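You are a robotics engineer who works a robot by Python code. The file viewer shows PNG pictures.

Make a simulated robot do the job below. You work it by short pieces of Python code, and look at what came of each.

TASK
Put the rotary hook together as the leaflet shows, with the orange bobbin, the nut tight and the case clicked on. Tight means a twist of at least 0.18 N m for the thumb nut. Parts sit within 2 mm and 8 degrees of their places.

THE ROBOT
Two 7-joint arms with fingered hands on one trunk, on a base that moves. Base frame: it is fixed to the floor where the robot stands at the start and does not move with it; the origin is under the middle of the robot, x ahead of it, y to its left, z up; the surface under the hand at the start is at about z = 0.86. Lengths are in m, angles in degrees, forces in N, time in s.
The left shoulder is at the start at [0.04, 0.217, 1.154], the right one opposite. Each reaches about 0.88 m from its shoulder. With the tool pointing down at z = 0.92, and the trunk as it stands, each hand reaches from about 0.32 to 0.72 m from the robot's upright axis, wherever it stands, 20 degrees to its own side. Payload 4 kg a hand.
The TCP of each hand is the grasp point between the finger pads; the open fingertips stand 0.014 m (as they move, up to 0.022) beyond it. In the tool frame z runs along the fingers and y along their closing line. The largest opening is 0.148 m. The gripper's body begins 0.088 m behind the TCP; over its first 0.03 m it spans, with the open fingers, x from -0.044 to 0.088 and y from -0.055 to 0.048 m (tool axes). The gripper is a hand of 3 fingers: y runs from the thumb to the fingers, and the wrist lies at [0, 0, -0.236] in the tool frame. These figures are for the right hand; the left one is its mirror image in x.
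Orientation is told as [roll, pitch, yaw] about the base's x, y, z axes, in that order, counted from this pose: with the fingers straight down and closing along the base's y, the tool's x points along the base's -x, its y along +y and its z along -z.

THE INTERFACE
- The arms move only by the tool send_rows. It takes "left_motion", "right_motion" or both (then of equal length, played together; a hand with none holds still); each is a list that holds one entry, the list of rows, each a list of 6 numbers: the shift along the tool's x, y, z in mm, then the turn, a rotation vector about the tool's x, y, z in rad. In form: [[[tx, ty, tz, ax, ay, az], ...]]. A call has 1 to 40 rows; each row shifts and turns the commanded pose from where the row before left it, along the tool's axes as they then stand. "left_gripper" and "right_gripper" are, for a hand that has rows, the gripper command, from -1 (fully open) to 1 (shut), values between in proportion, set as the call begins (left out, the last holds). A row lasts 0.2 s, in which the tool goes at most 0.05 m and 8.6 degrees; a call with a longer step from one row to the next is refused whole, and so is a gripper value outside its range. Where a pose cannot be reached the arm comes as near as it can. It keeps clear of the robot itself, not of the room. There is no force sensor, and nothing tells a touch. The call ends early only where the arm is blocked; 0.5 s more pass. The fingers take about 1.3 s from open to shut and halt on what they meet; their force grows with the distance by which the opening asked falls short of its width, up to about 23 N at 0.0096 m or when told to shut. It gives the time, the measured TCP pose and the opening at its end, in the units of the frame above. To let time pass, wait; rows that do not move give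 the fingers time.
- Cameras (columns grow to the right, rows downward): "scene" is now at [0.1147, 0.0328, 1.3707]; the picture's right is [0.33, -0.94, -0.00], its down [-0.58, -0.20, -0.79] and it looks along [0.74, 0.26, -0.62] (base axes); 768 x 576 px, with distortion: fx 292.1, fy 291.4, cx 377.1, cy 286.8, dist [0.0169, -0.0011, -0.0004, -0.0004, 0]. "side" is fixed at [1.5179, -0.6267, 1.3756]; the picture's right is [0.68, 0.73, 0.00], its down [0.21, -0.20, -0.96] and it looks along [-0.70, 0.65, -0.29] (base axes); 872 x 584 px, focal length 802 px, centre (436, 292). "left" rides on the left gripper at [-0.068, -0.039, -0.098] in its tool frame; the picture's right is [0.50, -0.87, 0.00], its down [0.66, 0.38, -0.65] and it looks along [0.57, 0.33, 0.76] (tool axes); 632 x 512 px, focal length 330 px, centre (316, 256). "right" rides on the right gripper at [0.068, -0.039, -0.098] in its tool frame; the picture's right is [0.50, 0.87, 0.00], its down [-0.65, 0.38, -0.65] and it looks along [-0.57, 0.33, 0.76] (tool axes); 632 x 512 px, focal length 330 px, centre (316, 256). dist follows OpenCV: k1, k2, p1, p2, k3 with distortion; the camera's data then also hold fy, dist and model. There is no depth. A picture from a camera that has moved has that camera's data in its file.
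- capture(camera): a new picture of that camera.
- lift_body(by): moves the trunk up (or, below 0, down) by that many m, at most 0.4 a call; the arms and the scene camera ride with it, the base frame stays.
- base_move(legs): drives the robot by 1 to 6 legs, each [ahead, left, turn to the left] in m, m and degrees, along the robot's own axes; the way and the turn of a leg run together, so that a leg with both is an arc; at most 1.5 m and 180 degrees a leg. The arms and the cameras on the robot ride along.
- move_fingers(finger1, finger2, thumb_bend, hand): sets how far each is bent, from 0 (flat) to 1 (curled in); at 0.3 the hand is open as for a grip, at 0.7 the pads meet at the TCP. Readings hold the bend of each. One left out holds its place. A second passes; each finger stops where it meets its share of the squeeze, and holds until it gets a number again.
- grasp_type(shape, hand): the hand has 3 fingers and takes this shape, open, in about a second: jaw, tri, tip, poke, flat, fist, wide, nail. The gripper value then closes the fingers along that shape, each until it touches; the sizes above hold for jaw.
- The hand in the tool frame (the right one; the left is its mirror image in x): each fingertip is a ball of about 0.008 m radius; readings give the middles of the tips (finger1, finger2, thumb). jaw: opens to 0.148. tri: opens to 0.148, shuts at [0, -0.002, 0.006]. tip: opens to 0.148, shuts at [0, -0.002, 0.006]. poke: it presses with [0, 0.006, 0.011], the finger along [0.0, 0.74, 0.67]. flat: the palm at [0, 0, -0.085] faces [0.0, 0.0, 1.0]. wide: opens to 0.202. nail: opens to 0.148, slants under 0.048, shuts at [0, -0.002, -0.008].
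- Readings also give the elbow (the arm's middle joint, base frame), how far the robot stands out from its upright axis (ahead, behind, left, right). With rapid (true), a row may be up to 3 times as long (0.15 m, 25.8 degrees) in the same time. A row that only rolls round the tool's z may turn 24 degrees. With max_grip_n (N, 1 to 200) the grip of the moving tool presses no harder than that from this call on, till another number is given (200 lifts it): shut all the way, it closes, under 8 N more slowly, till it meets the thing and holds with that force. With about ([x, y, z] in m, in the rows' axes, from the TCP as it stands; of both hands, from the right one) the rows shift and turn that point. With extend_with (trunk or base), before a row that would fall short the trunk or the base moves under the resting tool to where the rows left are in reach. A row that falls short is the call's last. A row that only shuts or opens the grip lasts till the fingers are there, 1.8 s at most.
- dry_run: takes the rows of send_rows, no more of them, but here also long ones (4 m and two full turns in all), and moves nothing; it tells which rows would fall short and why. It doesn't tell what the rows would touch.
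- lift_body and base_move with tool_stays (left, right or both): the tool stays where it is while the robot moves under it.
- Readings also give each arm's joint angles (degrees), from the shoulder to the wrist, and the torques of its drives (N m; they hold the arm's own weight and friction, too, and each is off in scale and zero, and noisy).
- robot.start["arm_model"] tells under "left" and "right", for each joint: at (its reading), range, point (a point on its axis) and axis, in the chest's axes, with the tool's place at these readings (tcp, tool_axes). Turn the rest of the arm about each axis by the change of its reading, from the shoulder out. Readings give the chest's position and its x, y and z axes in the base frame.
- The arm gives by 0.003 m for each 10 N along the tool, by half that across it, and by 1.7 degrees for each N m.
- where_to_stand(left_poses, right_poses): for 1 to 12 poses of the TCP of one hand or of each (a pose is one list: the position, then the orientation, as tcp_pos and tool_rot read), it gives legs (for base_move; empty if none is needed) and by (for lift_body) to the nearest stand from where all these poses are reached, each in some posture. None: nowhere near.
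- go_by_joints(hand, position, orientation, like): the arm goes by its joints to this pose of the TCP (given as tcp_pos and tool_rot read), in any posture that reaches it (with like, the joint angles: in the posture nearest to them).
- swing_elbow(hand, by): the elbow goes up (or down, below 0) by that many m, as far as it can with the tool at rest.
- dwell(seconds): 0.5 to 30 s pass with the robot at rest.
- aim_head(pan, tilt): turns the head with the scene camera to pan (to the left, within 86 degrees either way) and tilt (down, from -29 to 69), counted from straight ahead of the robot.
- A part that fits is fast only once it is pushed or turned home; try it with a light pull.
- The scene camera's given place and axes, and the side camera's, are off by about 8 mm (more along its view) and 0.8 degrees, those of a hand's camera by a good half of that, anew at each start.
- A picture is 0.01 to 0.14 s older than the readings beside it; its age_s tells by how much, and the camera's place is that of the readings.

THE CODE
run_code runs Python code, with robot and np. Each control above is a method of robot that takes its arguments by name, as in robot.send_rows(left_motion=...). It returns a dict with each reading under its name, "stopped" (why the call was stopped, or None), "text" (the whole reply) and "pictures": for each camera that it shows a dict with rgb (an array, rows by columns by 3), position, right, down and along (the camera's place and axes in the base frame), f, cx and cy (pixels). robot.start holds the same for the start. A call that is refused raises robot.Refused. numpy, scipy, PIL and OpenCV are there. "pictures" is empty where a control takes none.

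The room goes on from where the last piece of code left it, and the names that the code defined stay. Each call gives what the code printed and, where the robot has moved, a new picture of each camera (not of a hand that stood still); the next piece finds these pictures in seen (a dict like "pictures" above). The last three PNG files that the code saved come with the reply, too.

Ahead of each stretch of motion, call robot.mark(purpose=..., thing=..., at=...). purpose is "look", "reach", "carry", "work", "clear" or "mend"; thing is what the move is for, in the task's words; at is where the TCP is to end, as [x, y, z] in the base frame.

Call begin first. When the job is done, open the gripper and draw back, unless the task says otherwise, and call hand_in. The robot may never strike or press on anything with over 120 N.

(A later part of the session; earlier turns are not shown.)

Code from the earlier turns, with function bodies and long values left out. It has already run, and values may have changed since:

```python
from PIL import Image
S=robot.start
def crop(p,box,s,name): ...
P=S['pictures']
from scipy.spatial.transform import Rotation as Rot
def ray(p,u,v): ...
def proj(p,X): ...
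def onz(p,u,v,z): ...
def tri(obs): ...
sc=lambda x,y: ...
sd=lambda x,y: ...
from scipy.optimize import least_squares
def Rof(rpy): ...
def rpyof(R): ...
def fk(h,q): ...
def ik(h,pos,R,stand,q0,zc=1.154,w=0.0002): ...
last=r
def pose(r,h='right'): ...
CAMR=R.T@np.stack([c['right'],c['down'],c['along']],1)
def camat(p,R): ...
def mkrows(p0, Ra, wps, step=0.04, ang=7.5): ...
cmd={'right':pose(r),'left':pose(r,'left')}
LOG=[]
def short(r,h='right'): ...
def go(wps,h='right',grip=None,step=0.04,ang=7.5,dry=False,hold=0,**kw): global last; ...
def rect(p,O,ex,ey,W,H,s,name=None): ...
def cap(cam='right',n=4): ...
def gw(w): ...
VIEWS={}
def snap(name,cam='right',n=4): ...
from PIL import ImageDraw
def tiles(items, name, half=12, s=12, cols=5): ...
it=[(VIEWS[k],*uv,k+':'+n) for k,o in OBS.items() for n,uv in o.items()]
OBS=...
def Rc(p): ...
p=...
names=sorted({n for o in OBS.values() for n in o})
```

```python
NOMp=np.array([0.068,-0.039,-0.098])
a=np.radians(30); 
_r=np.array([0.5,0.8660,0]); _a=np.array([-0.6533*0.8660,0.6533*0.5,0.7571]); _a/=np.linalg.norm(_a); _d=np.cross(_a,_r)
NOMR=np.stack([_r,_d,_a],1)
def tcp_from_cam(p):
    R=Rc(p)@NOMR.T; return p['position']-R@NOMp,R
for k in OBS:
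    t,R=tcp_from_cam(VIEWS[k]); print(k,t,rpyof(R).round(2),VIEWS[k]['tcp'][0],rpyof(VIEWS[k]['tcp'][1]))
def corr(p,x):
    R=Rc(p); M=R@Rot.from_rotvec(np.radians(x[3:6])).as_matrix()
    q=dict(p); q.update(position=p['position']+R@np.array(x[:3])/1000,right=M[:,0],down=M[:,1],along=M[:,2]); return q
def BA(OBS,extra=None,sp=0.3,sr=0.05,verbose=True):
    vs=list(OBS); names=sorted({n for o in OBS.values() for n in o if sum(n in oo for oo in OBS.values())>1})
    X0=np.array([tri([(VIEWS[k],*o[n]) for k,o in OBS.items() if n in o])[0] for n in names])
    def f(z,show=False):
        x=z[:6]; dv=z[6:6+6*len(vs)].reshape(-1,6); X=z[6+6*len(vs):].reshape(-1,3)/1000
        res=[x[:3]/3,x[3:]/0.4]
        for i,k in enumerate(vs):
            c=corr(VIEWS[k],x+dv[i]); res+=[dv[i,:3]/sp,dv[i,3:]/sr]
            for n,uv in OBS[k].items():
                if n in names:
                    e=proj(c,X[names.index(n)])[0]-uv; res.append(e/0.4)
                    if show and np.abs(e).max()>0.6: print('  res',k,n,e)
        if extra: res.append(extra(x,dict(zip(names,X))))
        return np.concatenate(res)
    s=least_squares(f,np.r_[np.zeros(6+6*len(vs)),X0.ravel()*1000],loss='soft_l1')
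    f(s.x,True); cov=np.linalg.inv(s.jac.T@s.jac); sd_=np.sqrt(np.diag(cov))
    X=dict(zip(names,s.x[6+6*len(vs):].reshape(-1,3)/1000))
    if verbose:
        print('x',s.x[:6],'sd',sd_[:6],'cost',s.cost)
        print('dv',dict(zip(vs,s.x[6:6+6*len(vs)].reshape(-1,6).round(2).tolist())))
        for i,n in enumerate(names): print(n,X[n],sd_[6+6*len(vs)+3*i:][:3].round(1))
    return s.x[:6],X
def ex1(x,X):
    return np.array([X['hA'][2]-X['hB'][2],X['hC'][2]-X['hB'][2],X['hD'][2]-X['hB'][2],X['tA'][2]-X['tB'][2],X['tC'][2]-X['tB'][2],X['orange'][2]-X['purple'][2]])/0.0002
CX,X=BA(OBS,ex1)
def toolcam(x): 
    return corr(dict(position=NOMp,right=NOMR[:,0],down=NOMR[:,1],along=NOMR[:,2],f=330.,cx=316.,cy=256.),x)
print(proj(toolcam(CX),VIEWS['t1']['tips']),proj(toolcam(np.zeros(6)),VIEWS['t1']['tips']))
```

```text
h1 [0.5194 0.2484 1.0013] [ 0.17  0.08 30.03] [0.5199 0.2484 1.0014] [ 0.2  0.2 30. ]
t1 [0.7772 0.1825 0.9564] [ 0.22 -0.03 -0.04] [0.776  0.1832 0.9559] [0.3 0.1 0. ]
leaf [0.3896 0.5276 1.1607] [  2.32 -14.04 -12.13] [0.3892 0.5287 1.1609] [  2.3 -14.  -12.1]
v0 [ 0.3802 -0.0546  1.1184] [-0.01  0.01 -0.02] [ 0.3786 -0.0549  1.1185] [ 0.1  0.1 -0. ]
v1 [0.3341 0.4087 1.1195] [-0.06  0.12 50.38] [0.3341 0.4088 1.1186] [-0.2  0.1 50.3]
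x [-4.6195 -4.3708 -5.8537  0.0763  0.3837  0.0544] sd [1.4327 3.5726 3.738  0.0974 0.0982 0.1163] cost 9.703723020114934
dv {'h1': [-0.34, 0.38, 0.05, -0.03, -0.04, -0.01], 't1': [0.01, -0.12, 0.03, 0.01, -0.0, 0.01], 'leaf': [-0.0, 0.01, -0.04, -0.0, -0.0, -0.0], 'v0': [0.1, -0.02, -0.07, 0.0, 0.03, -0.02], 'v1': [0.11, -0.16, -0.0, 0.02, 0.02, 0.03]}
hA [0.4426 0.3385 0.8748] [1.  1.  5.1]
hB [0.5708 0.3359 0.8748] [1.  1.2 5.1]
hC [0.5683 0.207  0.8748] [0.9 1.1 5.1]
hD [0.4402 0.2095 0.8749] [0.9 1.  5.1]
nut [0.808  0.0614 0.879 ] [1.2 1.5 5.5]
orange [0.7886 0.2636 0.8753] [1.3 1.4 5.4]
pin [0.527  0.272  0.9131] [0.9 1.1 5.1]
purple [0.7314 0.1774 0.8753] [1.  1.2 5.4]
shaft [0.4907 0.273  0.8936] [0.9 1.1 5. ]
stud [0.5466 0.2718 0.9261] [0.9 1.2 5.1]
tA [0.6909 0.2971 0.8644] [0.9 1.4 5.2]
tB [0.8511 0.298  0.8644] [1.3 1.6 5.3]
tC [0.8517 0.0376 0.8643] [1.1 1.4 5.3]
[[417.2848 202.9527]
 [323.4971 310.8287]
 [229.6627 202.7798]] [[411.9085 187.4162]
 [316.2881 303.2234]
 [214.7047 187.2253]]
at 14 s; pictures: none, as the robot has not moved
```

```python
def overlay(p,curves,box,s,name=None,gamma=1.0,pts=()):
    # curves: list of (Nx3 world points, colour) ; p: corrected camera with rgb
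    rgb=p['rgb'] if gamma==1 else (255*(p['rgb']/255.)**gamma).astype(np.uint8)
    W,H=int((box[2]-box[0])*s),int((box[3]-box[1])*s)
    im=Image.fromarray(rgb).transform((W,H),Image.AFFINE,(1/s,0,box[0],0,1/s,box[1]),Image.BICUBIC)
    d=ImageDraw.Draw(im)
    for C,col in curves:
        uv=(proj(p,C)-box[:2])*s
        if len(uv)==1:
            u,v=uv[0]; d.line([u-5,v,u+5,v],fill=col); d.line([u,v-5,u,v+5],fill=col)
        else: d.line([tuple(q) for q in uv],fill=col,width=1)
    for u,v in pts:
        u=(u-box[0])*s; v=(v-box[1])*s; d.ellipse([u-2,v-2,u+2,v+2],fill=(255,0,255))
    if name: im.save(name)
    return im
def circ(c,r,n=72,R=np.eye(3),a0=0,a1=360):
    t=np.radians(np.linspace(a0,a1,n+1)); return np.array(c)+np.stack([r*np.cos(t),r*np.sin(t),0*t],1)@R.T
def ball(cam,c,r):
    d=c-cam['position']; d/=np.linalg.norm(d); e=np.cross(d,[0.3,0.5,0.1]); e/=np.linalg.norm(e)
    return circ(c,r,R=np.stack([e,np.cross(d,e),d],1))
tc=toolcam(CX); tc['rgb']=VIEWS['t1']['rgb']
overlay(tc,[(ball(tc,t,0.008),'yellow') for t in VIEWS['t1']['tips']],(160,140,500,360),4.5,'a.png',0.7)
tc['rgb']=VIEWS['v0']['rgb']
overlay(tc,[(ball(tc,t,0.008),'yellow') for t in np.array(S['right_fingertips'])],(20,80,620,400),2.5,'b.png',0.7)
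crop(seen['side'],(430,290,560,410),9,'c.png')
```

```text
at 14 s; pictures: a.png, b.png, c.png
```

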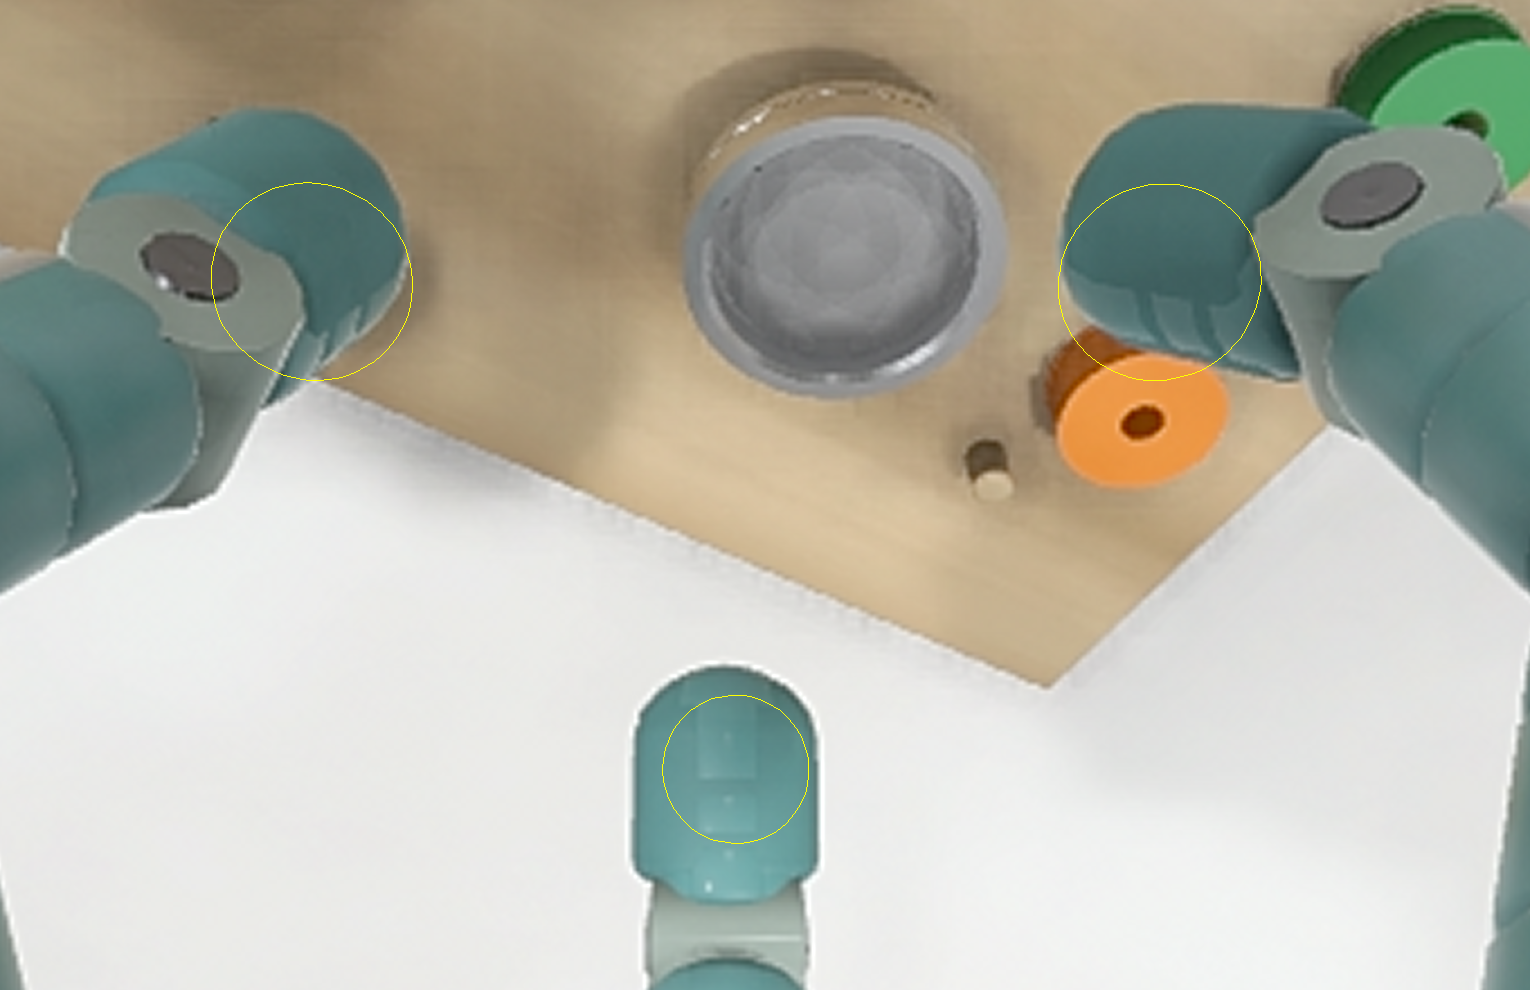

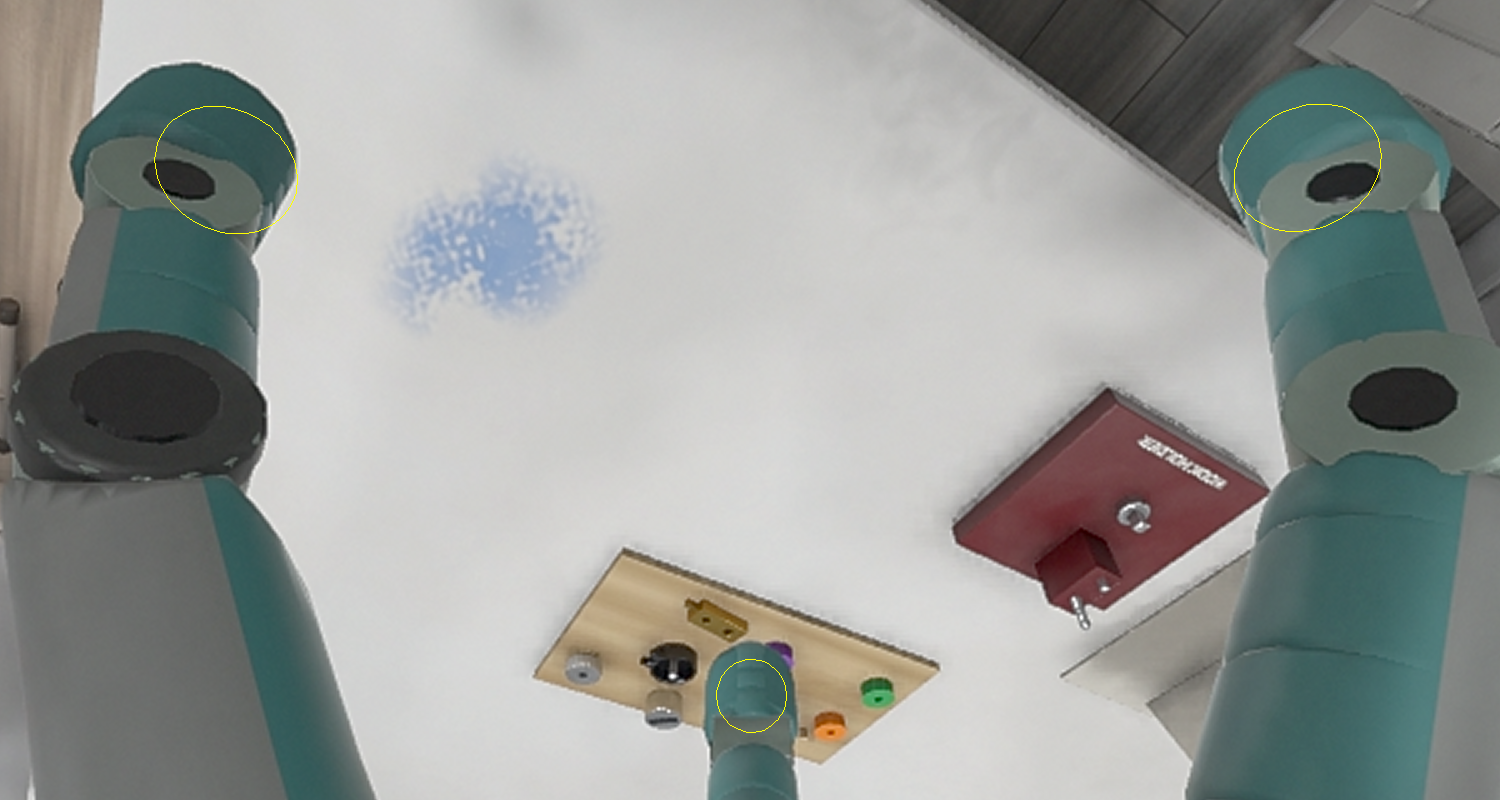

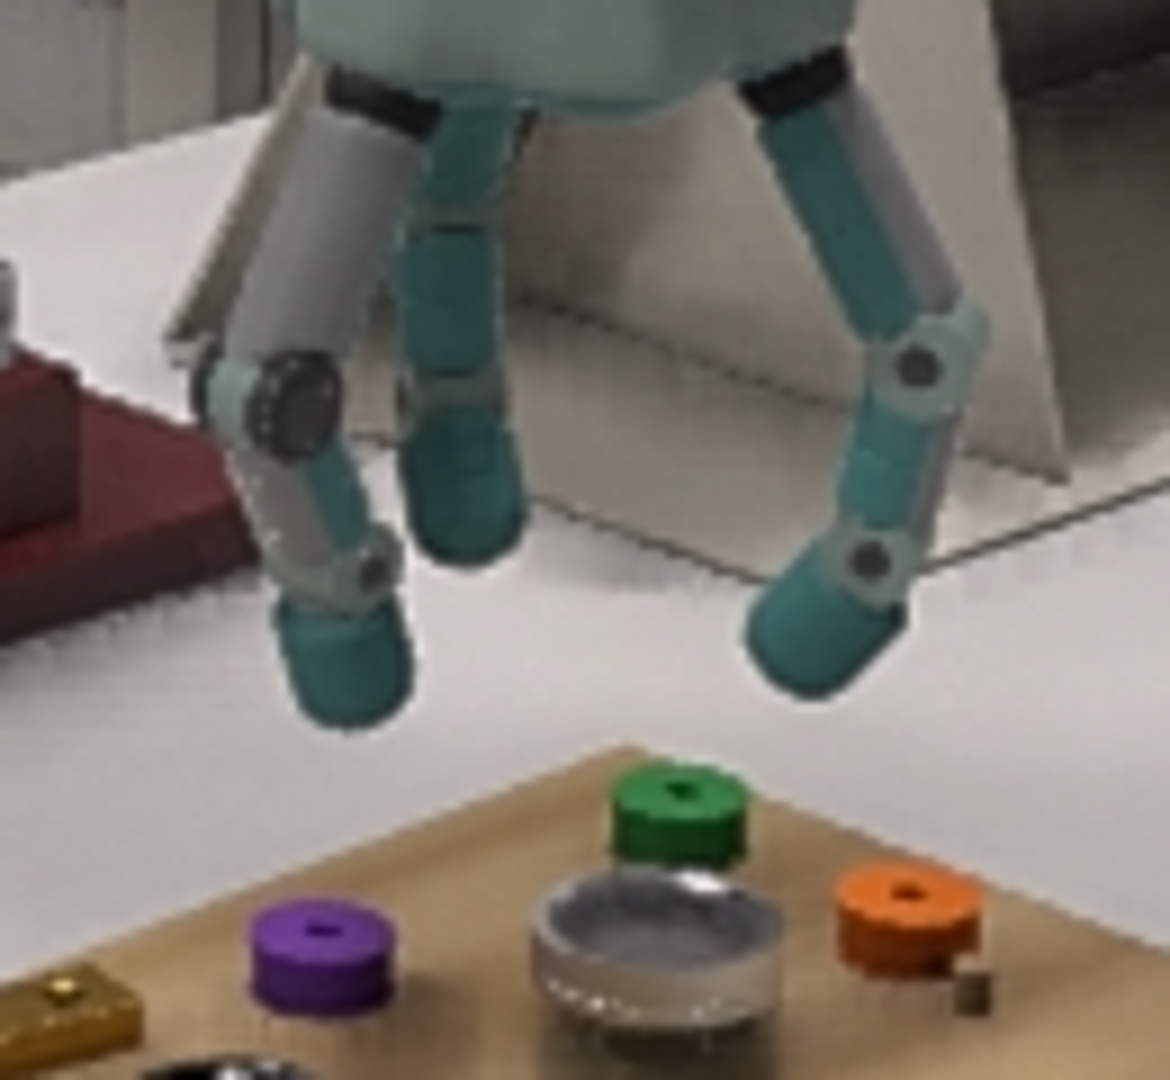

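```python
VIEWS['s0']=P['side']
S0={'orange':(531,389.2),'green':(505.6,377.6),'purple':(465.8,393.2),'nut':(445.8,431.8),'stud':(430,319.4),'pin':(422.4,324),'tA':(500,373),'tB':(576.6,402.6),'tC':(455.4,459.4),'tD':(378.4,419.4),'hB':(465.4,342.6),'hC':(410.6,361),'hD':(364.6,340.6),'peg':(538,397)}
tiles([(P['side'],*uv,n) for n,uv in S0.items()],'a.png',half=8,s=18)
```

```text
at 14 s; pictures: a.png
```

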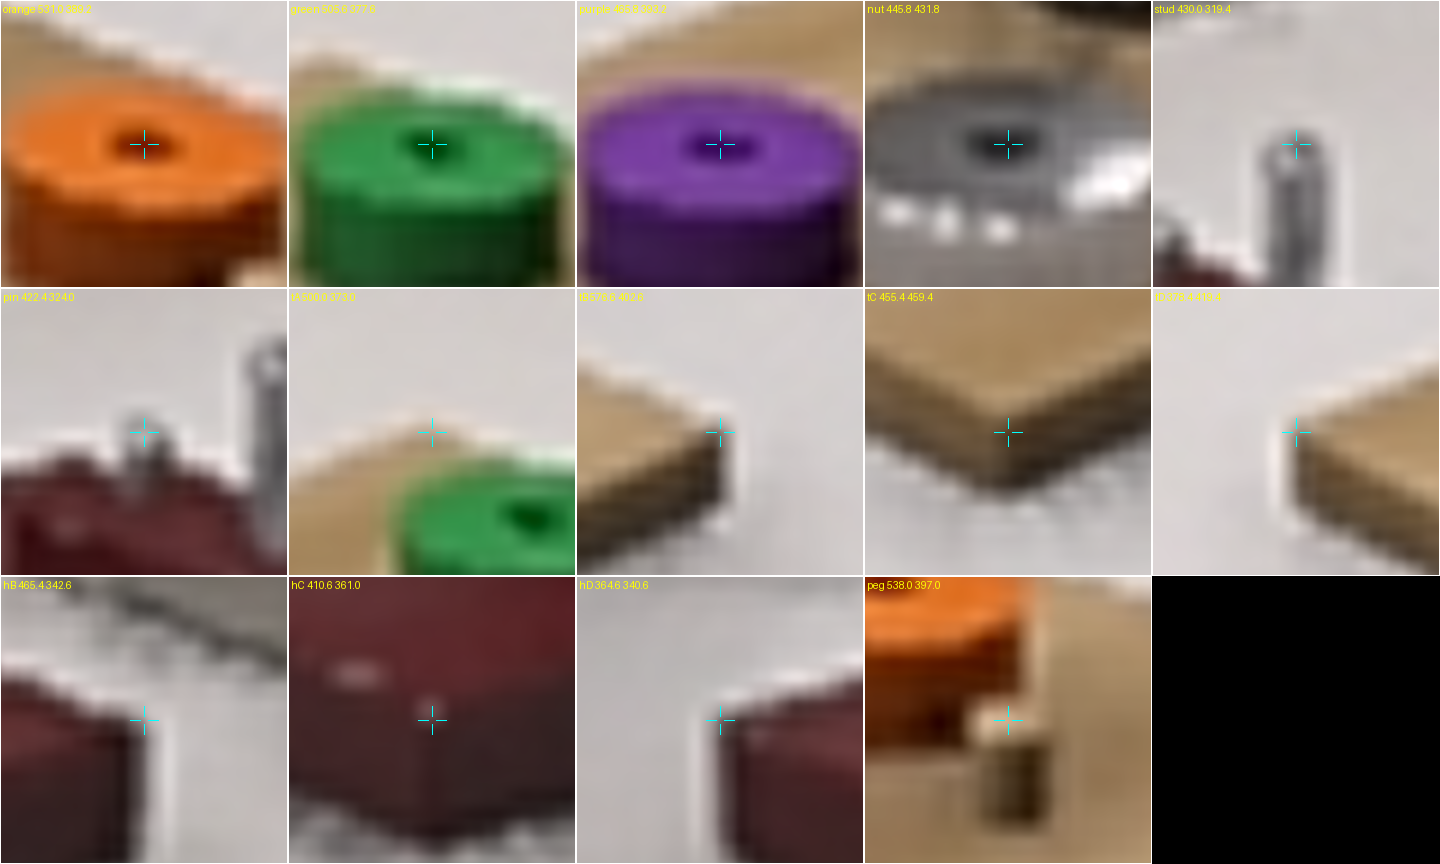

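```python
OBS['s0']={'orange':(531,389.3),'green':(505.6,377.8),'purple':(465.9,393.3),'nut':(445.5,431.7),'stud':(429.9,319.4),'pin':(422.4,324),'tA':(500,372.6),'tB':(576.9,402.5),'tC':(455.3,457.8),'tD':(378.3,419.4),'hB':(465.4,342.7),'hC':(410.5,360),'hD':(364.6,340.3),'peg':(537.9,397.2)}
OBS['t1']['peg']=(380.8,248.2); OBS['v0']['green']=(371.4,359.7); OBS['v0']['tD']=(269.2,301.3)
def BA(OBS,extra=None,sp=0.3,sr=0.05,verbose=True):
    vs=list(OBS); names=sorted({n for o in OBS.values() for n in o if sum(n in oo for oo in OBS.values())>1})
    X0=np.array([tri([(VIEWS[k],*o[n]) for k,o in OBS.items() if n in o])[0] for n in names])
    def f(z,show=False):
        x=z[:6]; dv=z[6:6+6*len(vs)].reshape(-1,6); X=z[6+6*len(vs):].reshape(-1,3)/1000
        res=[x[:3]/3,x[3:]/0.4]
        for i,k in enumerate(vs):
            if k=='s0': c=corr(VIEWS[k],dv[i]); res+=[dv[i,:3]/10,dv[i,3:]/0.8]
            else:
                m=4 if k=='v0' else 1
                c=corr(VIEWS[k],x+dv[i]); res+=[dv[i,:3]/sp/m,dv[i,3:]/sr/m]
            ns=[n for n in OBS[k] if n in names]
            e=proj(c,X[[names.index(n) for n in ns]])-np.array([OBS[k][n] for n in ns]); res.append(e.ravel()/0.4)
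            if show:
                for n,ee in zip(ns,e):
                    if np.abs(ee).max()>0.6: print('  res',k,n,ee)
        if extra: res.append(extra(x,dict(zip(names,X))))
        return np.concatenate(res)
    s=least_squares(f,np.r_[np.zeros(6+6*len(vs)),X0.ravel()*1000],loss='soft_l1')
    f(s.x,True); cov=np.linalg.inv(s.jac.T@s.jac); sd_=np.sqrt(np.diag(cov))
    X=dict(zip(names,s.x[6+6*len(vs):].reshape(-1,3)/1000)); DV=dict(zip(vs,s.x[6:6+6*len(vs)].reshape(-1,6)))
    if verbose:
        print('x',s.x[:6],'sd',sd_[:6],'cost',s.cost)
        for k in vs: print('dv',k,DV[k].round(2))
        for i,n in enumerate(names): print(n,X[n],sd_[6+6*len(vs)+3*i:][:3].round(1))
    return s.x[:6],X,DV
def tipsym(r): return np.array([[r*.866,r*.5,.006],[-r*.866,r*.5,.006],[0,-r,.006]])
def ex2(x,X):
    tc=toolcam(x); a=proj(tc,tipsym(0.041)); b=proj(tc,tipsym(0.082))
    f=[((a[0,0]+a[2,0])/2-323)/0.8,(a[1,0]-321.3)/0.8,((b[0,0]+b[2,0])/2-323.6)/0.8,(b[1,0]-320.6)/0.8,(a[0,1]-189)/2.5,(a[2,1]-190)/2.5,(a[1,1]-307.5)/2,(a[0,0]-a[2,0]-197)/4]
    return np.r_[ex1(x,X),(X['tD'][2]-X['tB'][2])/0.0002,(X['green'][2]-X['orange'][2])/0.0002,f]
CX,X,DV=BA(OBS,ex2)
print(ex2(CX,X).round(1))
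def cam(k):
    if k.startswith('s'): return corr(VIEWS[k],DV['s0'])
    return corr(VIEWS[k],CX+DV.get(k,0))
def fitcirc(obs,z0,r0,c0,fixz=False,fixr=False):
    # obs: list of (cam,[(u,v)..]) points on a horizontal circle
    def f(a):
        z=z0 if fixz else a[2]; r=r0 if fixr else a[3]
        return np.concatenate([[ (np.linalg.norm(onz(c,u,v,z)[:2]-a[:2])-r)*1000 for u,v in pts] for c,pts in obs]+[[(a[2]-z0)*1,(a[3]-r0)*1]])
    s=least_squares(f,[c0[0],c0[1],z0,r0],x_scale=0.001); return s.x,s.fun[:-2].round(2)
rim=[(160+x/4.5,140+y/4.5) for x,y in [(684,262),(1008,248),(850,116),(836,398),(730,163),(965,160),(735,365),(960,352)]]
for z in (0.883,0.886,0.889):
    a,e=fitcirc([(cam('t1'),rim)],z,0.022,(0.78,0.2),fixz=True); print(a,e,proj(cam('s0'),a[:3]))
crop(P['side'],(480,378,530,418),20,'a.png')
```

```text
x [-3.6498 -1.1377 -6.163   0.2114  0.3094  0.0693] sd [0.3544 1.2819 1.7177 0.1704 0.1126 0.0971] cost 19.349982225348015
dv h1 [-0.54  0.25 -0.02 -0.02 -0.06 -0.02]
dv t1 [ 0.11 -0.76 -0.01  0.03  0.01  0.01]
dv leaf [ 0.11  0.03  0.02 -0.01  0.04 -0.  ]
dv v0 [ 0.3   0.24 -1.7   0.02  0.05 -0.09]
dv v1 [ 0.02 -0.08 -0.02  0.01  0.    0.01]
dv s0 [ 6.36 -0.62 -7.89  0.13  0.08 -0.26]
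green [0.7316 0.2692 0.8775] [1.1 1.1 2. ]
hA [0.4426 0.34   0.8767] [0.7 0.9 1.9]
hB [0.5713 0.3373 0.8767] [0.7 0.8 1.9]
hC [0.5688 0.2086 0.8767] [0.8 0.7 1.9]
hD [0.4405 0.2111 0.8767] [0.7 0.8 1.9]
nut [0.8088 0.0626 0.8806] [1.2 0.7 2.1]
orange [0.789  0.2644 0.8775] [1. 1. 2.]
peg [0.8118 0.254  0.875 ] [1.1 1.  2.1]
pin [0.5273 0.2734 0.9156] [0.7 0.7 1.9]
purple [0.7319 0.1787 0.8775] [0.9 0.7 2. ]
shaft [0.4911 0.2743 0.896 ] [0.7 0.7 1.9]
stud [0.5469 0.2732 0.9286] [0.7 0.7 1.9]
tA [0.6916 0.2988 0.8659] [0.8 1.1 2. ]
tB [0.8517 0.2991 0.8659] [1.2 1.1 2. ]
tC [0.8524 0.0388 0.8659] [1.3 0.7 2.1]
tD [0.6921 0.0385 0.8658] [1.3 0.8 2. ]
[-0.1 -0.2  0.1  0.   0.3  0.1 -0.4  0.1  0.2 -0.1  0.1 -0.4  2.6  2.2 -1.2 -1.6]
[0.7864 0.2079 0.883  0.0218] [-0.03  0.1   0.07 -0.05  0.26 -0.41 -0.2   0.26] [[505.3311 395.5891]]
[0.785  0.2067 0.886  0.0214] [-0.03  0.1   0.07 -0.05  0.26 -0.41 -0.2   0.25] [[504.1651 393.6964]]
[0.7836 0.2055 0.889  0.021 ] [-0.03  0.1   0.07 -0.05  0.25 -0.4  -0.19  0.25] [[502.9978 391.8014]]
at 14 s; pictures: a.png
```

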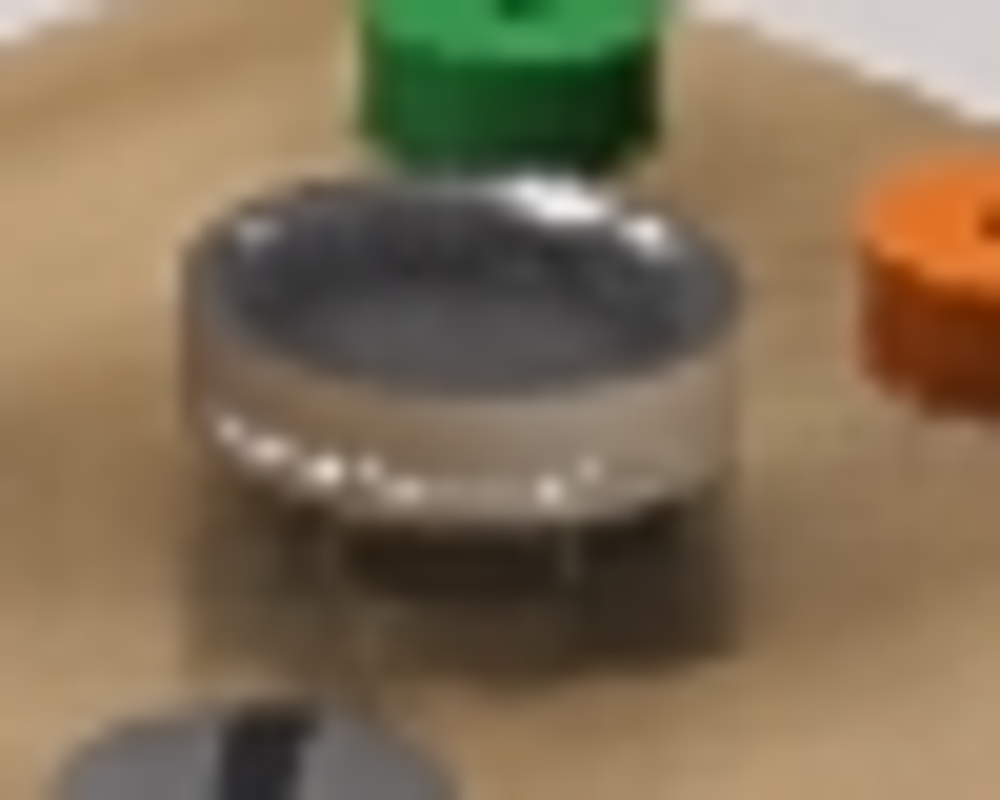

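```python
def avgpose(p):
    t1,R1=tcp_from_cam(p); t2,R2=p['tcp']
    return (t1+t2)/2, R1@Rot.from_rotvec(Rot.from_matrix(R1.T@R2).as_rotvec()/2).as_matrix()
def setcam(p):
    if 'est' in p: return
    t,R=avgpose(p); p['est']=(t,R); M=R@NOMR
    p.update(position=t+R@NOMp,right=M[:,0],down=M[:,1],along=M[:,2])
for k in ['v0','v1','leaf','h1','t1']: setcam(VIEWS[k])
def snap(name,n=4):
    p=cap('right',n); p['tcp']=pose(last); p['tips']=np.array(last['right_fingertips']); p['cmd']=cmd['right']; setcam(p)
    VIEWS[name]=p; print(name,'est',p['est'][0],rpyof(p['est'][1]).round(2)); return p
CX,X,DV=BA(OBS,ex2,sp=0.5,sr=0.07)
a,e=fitcirc([(cam('t1'),rim)],X['tA'][2]+0.022,0.022,(0.78,0.2),fixz=True); print(a,e,proj(cam('s0'),a[:3]))
HOOK0=a
cmd['right']=VIEWS['t1']['est']
r=go([([a[0],a[1],0.925],Rof([0,0,0])),([a[0],a[1],a[2]-0.005+0.006],Rof([0,0,0]),0.02)],grip=gw(0.058))
p=snap('t2'); crop(p,(166,120,466,380),4,'a.png')
crop(cap('side'),(440,340,570,430),9,'b.png')
```

```text
x [-3.4334 -0.3916 -4.1404  0.3174  0.2445  0.0749] sd [0.3968 1.1467 1.7304 0.1823 0.1333 0.1152] cost 13.154761475786106
dv h1 [-0.62  0.23 -0.03 -0.01 -0.04 -0.02]
dv t1 [ 0.12 -1.03 -0.12  0.03  0.    0.02]
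dv leaf [ 0.28 -0.03  0.03 -0.01  0.07  0.01]
dv v0 [ 0.47  1.29 -1.66  0.02  0.07 -0.13]
dv v1 [-0.09 -0.05 -0.05  0.01 -0.01 -0.  ]
dv s0 [ 6.78  2.02 -3.91  0.19  0.11 -0.23]
green [0.7319 0.2699 0.8765] [1.2 1.1 2. ]
hA [0.4433 0.341  0.8757] [0.8 1.  1.9]
hB [0.5721 0.3381 0.8757] [0.9 0.9 1.9]
hC [0.5696 0.2097 0.8757] [0.9 0.8 1.9]
hD [0.4414 0.2124 0.8757] [0.9 0.9 1.9]
nut [0.809  0.0637 0.8794] [1.3 0.8 2. ]
orange [0.7892 0.2651 0.8765] [1.2 1.  2. ]
peg [0.8119 0.2547 0.8738] [1.2 1.1 2.1]
pin [0.5282 0.2744 0.9147] [0.8 0.8 1.8]
purple [0.7323 0.1796 0.8765] [1.  0.8 2. ]
shaft [0.492  0.2753 0.8952] [0.8 0.9 1.8]
stud [0.5478 0.2743 0.9277] [0.8 0.8 1.8]
tA [0.6921 0.2996 0.8647] [1.  1.1 2. ]
tB [0.8517 0.2996 0.8647] [1.4 1.2 2. ]
tC [0.8524 0.04   0.8648] [1.5 0.9 2. ]
tD [0.6927 0.0397 0.8647] [1.4 1.  2. ]
[0.7844 0.2068 0.8867 0.0211] [-0.01  0.12  0.05 -0.06  0.25 -0.4  -0.19  0.25] [[503.4554 392.4972]]
t 15.8 stopped None tcp [0.7814, 0.2081, 0.8854] [-0.3, 0.1, -0.2] w 0.0589 bend [0.55, 0.55, 0.54]
  cmd [0.7844 0.2068 0.8877] [-0.  0. -0.] q [83.6, 63.7, -85.5, 70.9, -126.3, 106.6, 113.6] tau [12.22, 0.86, 4.26, 0.05, 0.18, -0.18, 0.19]
  tips [[0.0311, 0.0188, 0.0054], [-0.0328, 0.0191, 0.0058], [-0.0008, -0.037, 0.0054]] chest [0.0531, 0.1546, 1.1541]
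t2 est [0.782  0.2075 0.8858] [-0.3   0.04 -0.09]
at 16 s; pictures: scene, right, side, a.png, b.png
```

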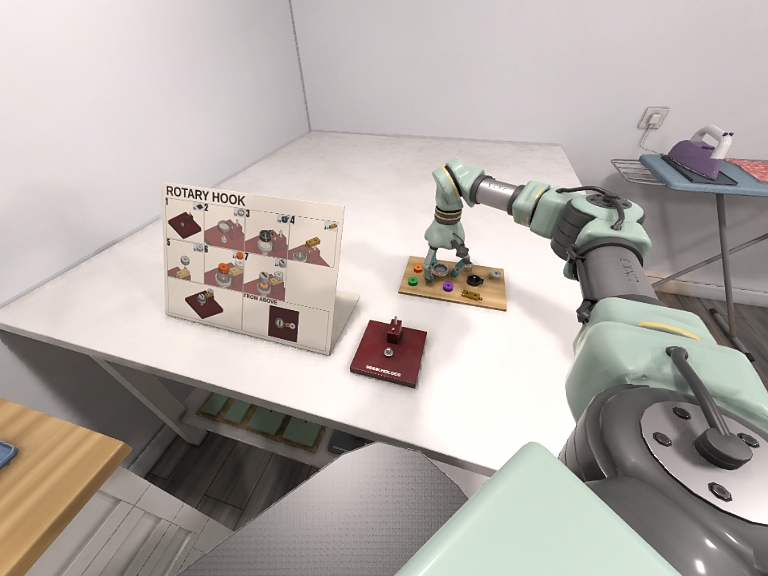

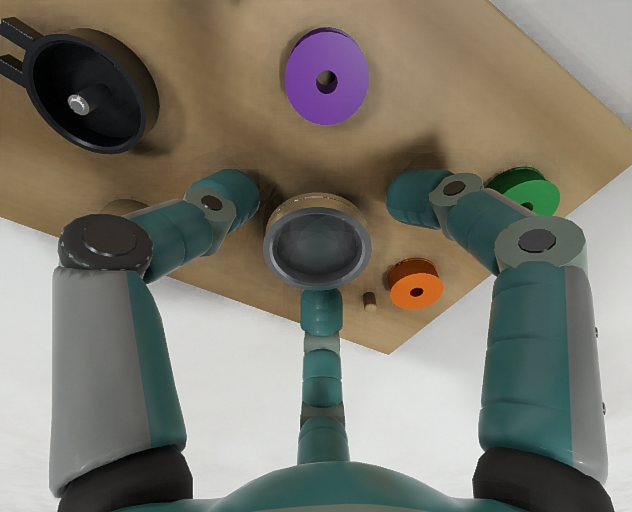

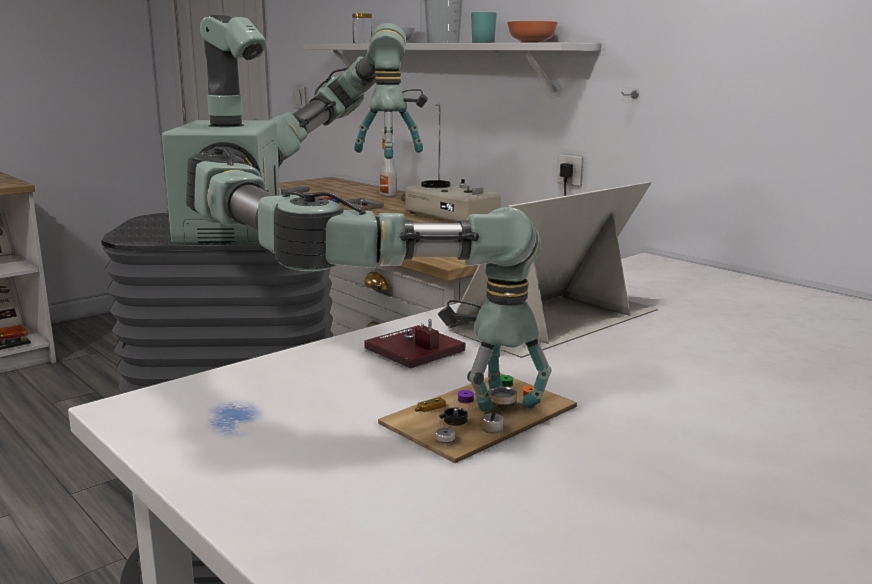

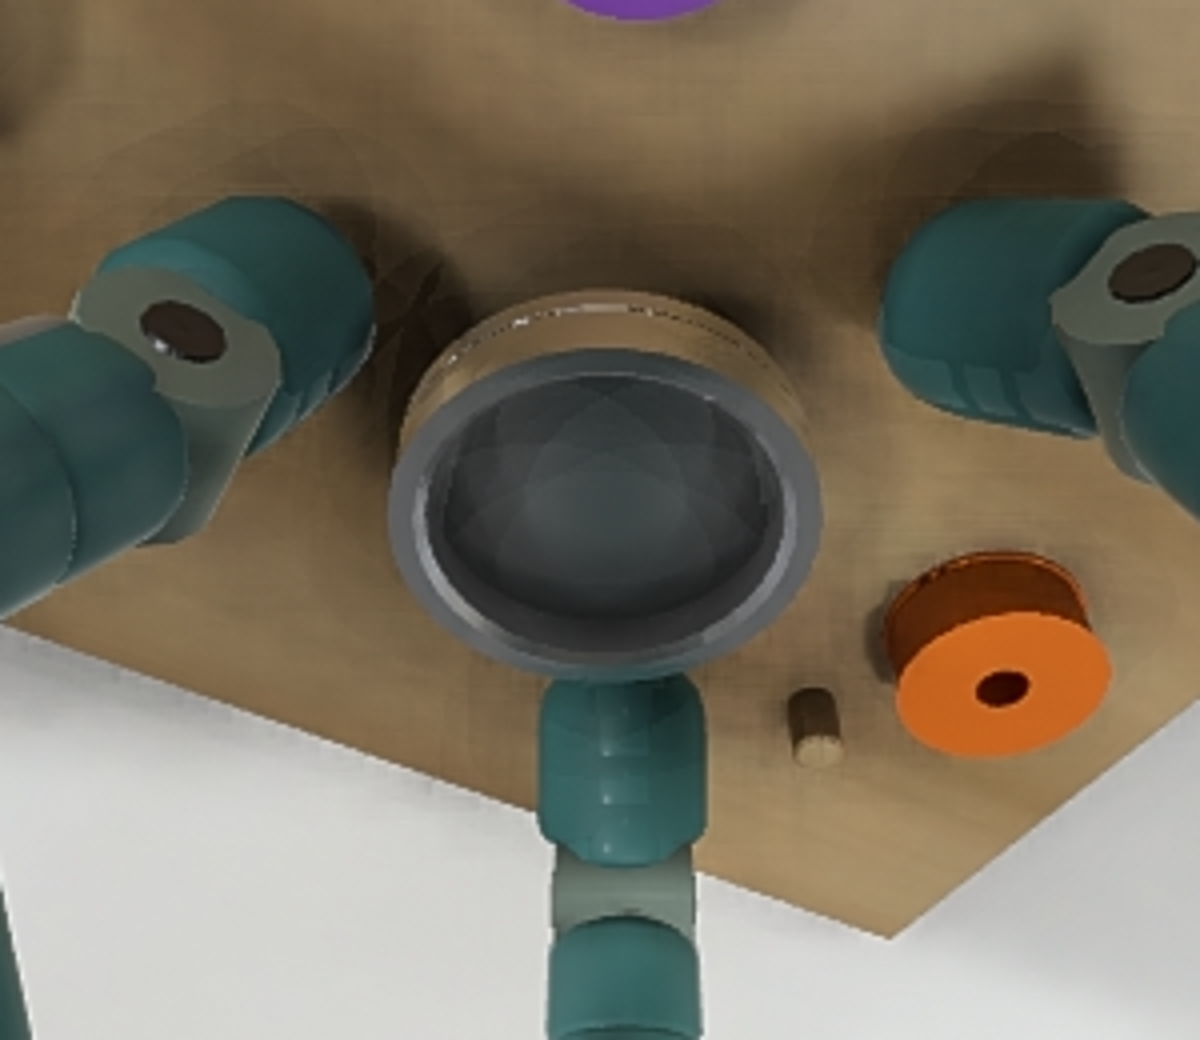

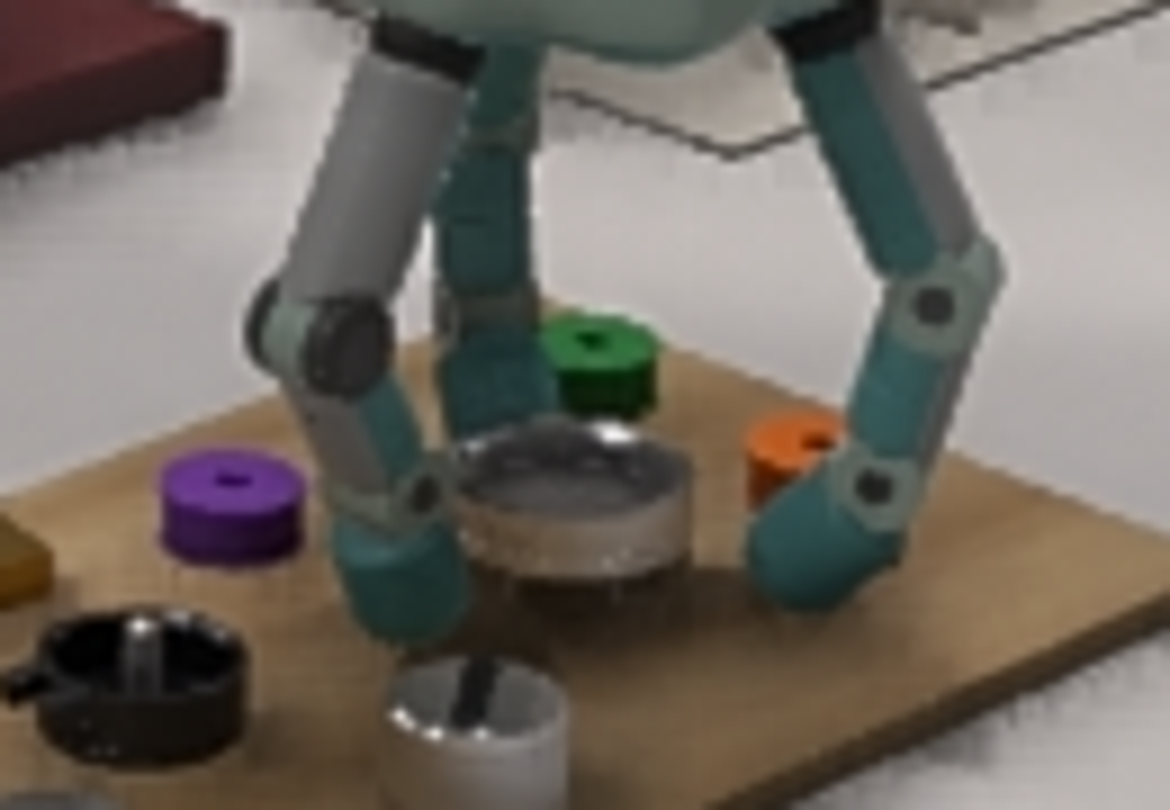

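```python
OBS['t2']={'tB':(388.3,354.8),'purple':(326.3,81.8),'orange':(416.5,292.3),'peg':(370.4,307.8),'bpin':(77.6,104.8)}
OBS['t1']['bpin']=(208.8,101); OBS['s0']['bpin']=(455.7,409.7)
tiles([(VIEWS['t2'],*uv,n) for n,uv in OBS['t2'].items()]+[(VIEWS[k],*OBS[k]['bpin'],k) for k in('t1','s0')],'a.png',half=16,s=9)
rim2=[(166+x/4,120+y/4) for x,y in [(389,515),(822,512),(610,349),(605,680),(450,405),(765,402),(450,632),(765,628)]]
CX,X,DV=BA(OBS,ex2,sp=0.5,sr=0.07)
print(fitcirc([(cam('t1'),rim),(cam('t2'),rim2)],0.887,0.021,(0.78,0.2)))
```

```text
x [-3.387  -0.508  -4.3329  0.2852  0.227   0.0585] sd [0.3603 1.1541 1.7014 0.1606 0.1192 0.1002] cost 14.377238305396968
dv h1 [-0.67  0.28 -0.04 -0.02 -0.05 -0.02]
dv t1 [-0.   -0.9  -0.17  0.03 -0.01  0.05]
dv leaf [ 0.29 -0.02  0.04 -0.01  0.07  0.01]
dv v0 [ 0.48  1.27 -1.65  0.03  0.06 -0.1 ]
dv v1 [-0.09 -0.07 -0.05  0.01 -0.01 -0.  ]
dv s0 [ 6.69  1.45 -4.26  0.17  0.12 -0.23]
dv t2 [ 0.13 -0.05  0.04  0.    0.02 -0.03]
bpin [0.7737 0.1179 0.8831] [1.  0.7 1.9]
green [0.7321 0.2698 0.8767] [1.2 1.1 1.9]
hA [0.4434 0.3409 0.8759] [0.8 1.  1.9]
hB [0.5722 0.3381 0.8759] [0.9 0.8 1.9]
hC [0.5696 0.2096 0.8758] [0.9 0.8 1.9]
hD [0.4414 0.2123 0.8759] [0.8 0.9 1.9]
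nut [0.809  0.0636 0.8797] [1.2 0.7 1.9]
orange [0.7894 0.2649 0.8767] [1.  0.9 1.9]
peg [0.8121 0.2545 0.8741] [1.1 0.9 1.9]
pin [0.5283 0.2743 0.9149] [0.8 0.8 1.8]
purple [0.7324 0.1795 0.8767] [0.9 0.7 1.9]
shaft [0.492  0.2753 0.8953] [0.8 0.8 1.8]
stud [0.5478 0.2742 0.9279] [0.8 0.8 1.8]
tA [0.6923 0.2994 0.865 ] [0.9 1.  1.9]
tB [0.8519 0.2994 0.8649] [1.2 1.  1.9]
tC [0.8525 0.0397 0.865 ] [1.3 0.8 1.9]
tD [0.6928 0.0395 0.8649] [1.3 0.9 1.9]
(array([0.7841, 0.2064, 0.8879, 0.021 ]), array([ 0.13,  0.06,  0.18, -0.09,  0.42, -0.37, -0.14,  0.16,  0.04,  0.09, -0.09, -0.23, -0.43,  0.03,  0.11,  0.14]))
at 16 s; pictures: a.png
```

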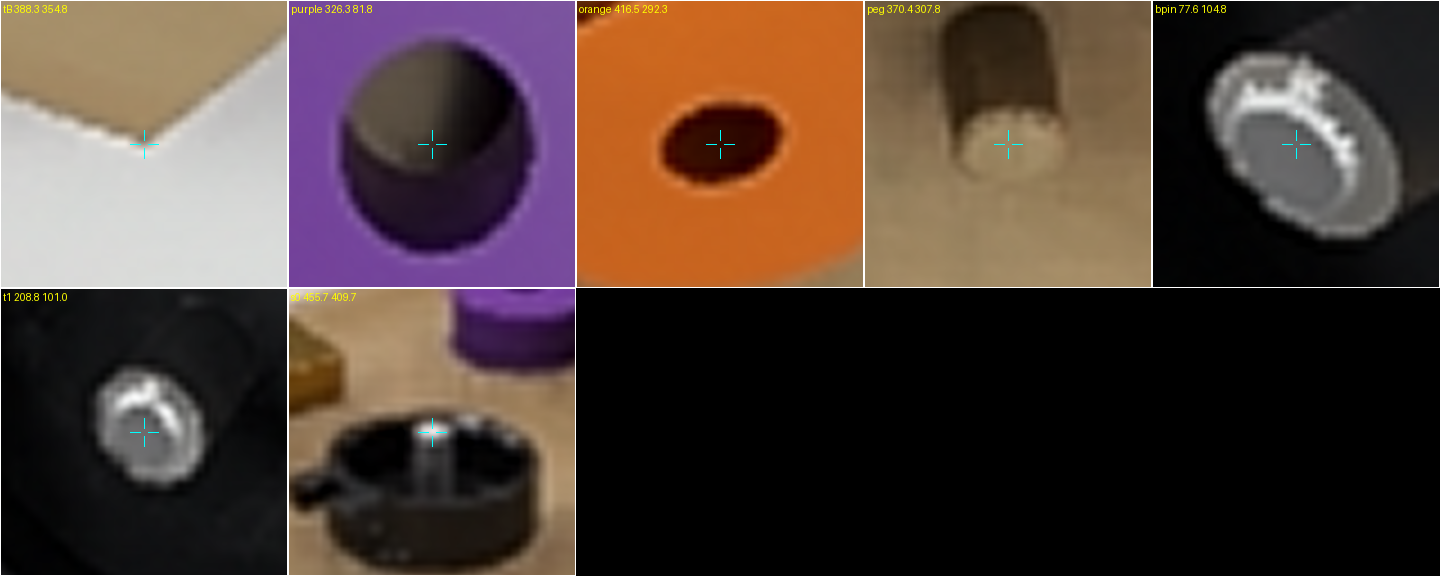

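```python
def rel(d,R=None,**kw):
    h=kw.get('h','right')
    return go([(cmd[h][0]+np.array(d),cmd[h][1] if R is None else R)],**kw)
def grip(g,h='right',**kw):
    global last
    r=robot.send_rows(**{h+'_motion':[[[0.]*6]],h+'_gripper':float(g)},**kw); last=r; LOG.append(r); short(r,h); return r
rel(np.array([0.7841,0.2064,0.890])-VIEWS['t2']['est'][0])
grip(1,max_grip_n=12)
p=snap('t3'); crop(p,(216,140,426,340),5.5,'a.png')
crop(cap('side'),(440,340,570,430),9,'b.png')
```

```text
t 16.4 stopped None tcp [0.7852, 0.2062, 0.8905] [-0.2, 0.1, -0.2] w 0.0589 bend [0.55, 0.55, 0.54]
  cmd [0.7865 0.2058 0.8919] [-0.  0. -0.] q [84.3, 63.6, -85.7, 70.2, -126.5, 107.2, 112.6] tau [12.84, -0.38, 3.93, -0.26, 0.09, -0.04, 0.1]
  tips [[0.0311, 0.0188, 0.0054], [-0.0328, 0.0191, 0.0058], [-0.0008, -0.037, 0.0054]] chest [0.053, 0.1545, 1.1541]
t 18.1 stopped None tcp [0.7852, 0.2063, 0.8904] [-0.2, 0.1, -0.2] w 0.0389 bend [0.59, 0.61, 0.6]
  cmd [0.7865 0.2058 0.8919] [-0.  0. -0.] q [84.3, 63.6, -85.7, 70.2, -126.5, 107.2, 112.7] tau [12.45, 0.67, 4.15, 0.08, 0.16, -0.06, 0.15]
  tips [[0.0237, 0.0134, 0.0057], [-0.0214, 0.0125, 0.0054], [-0.0003, -0.0256, 0.0046]] chest [0.0531, 0.1545, 1.1541]
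t3 est [0.7855 0.2059 0.8903] [-0.19  0.01 -0.09]
at 18 s; pictures: scene, right, side, a.png, b.png
```

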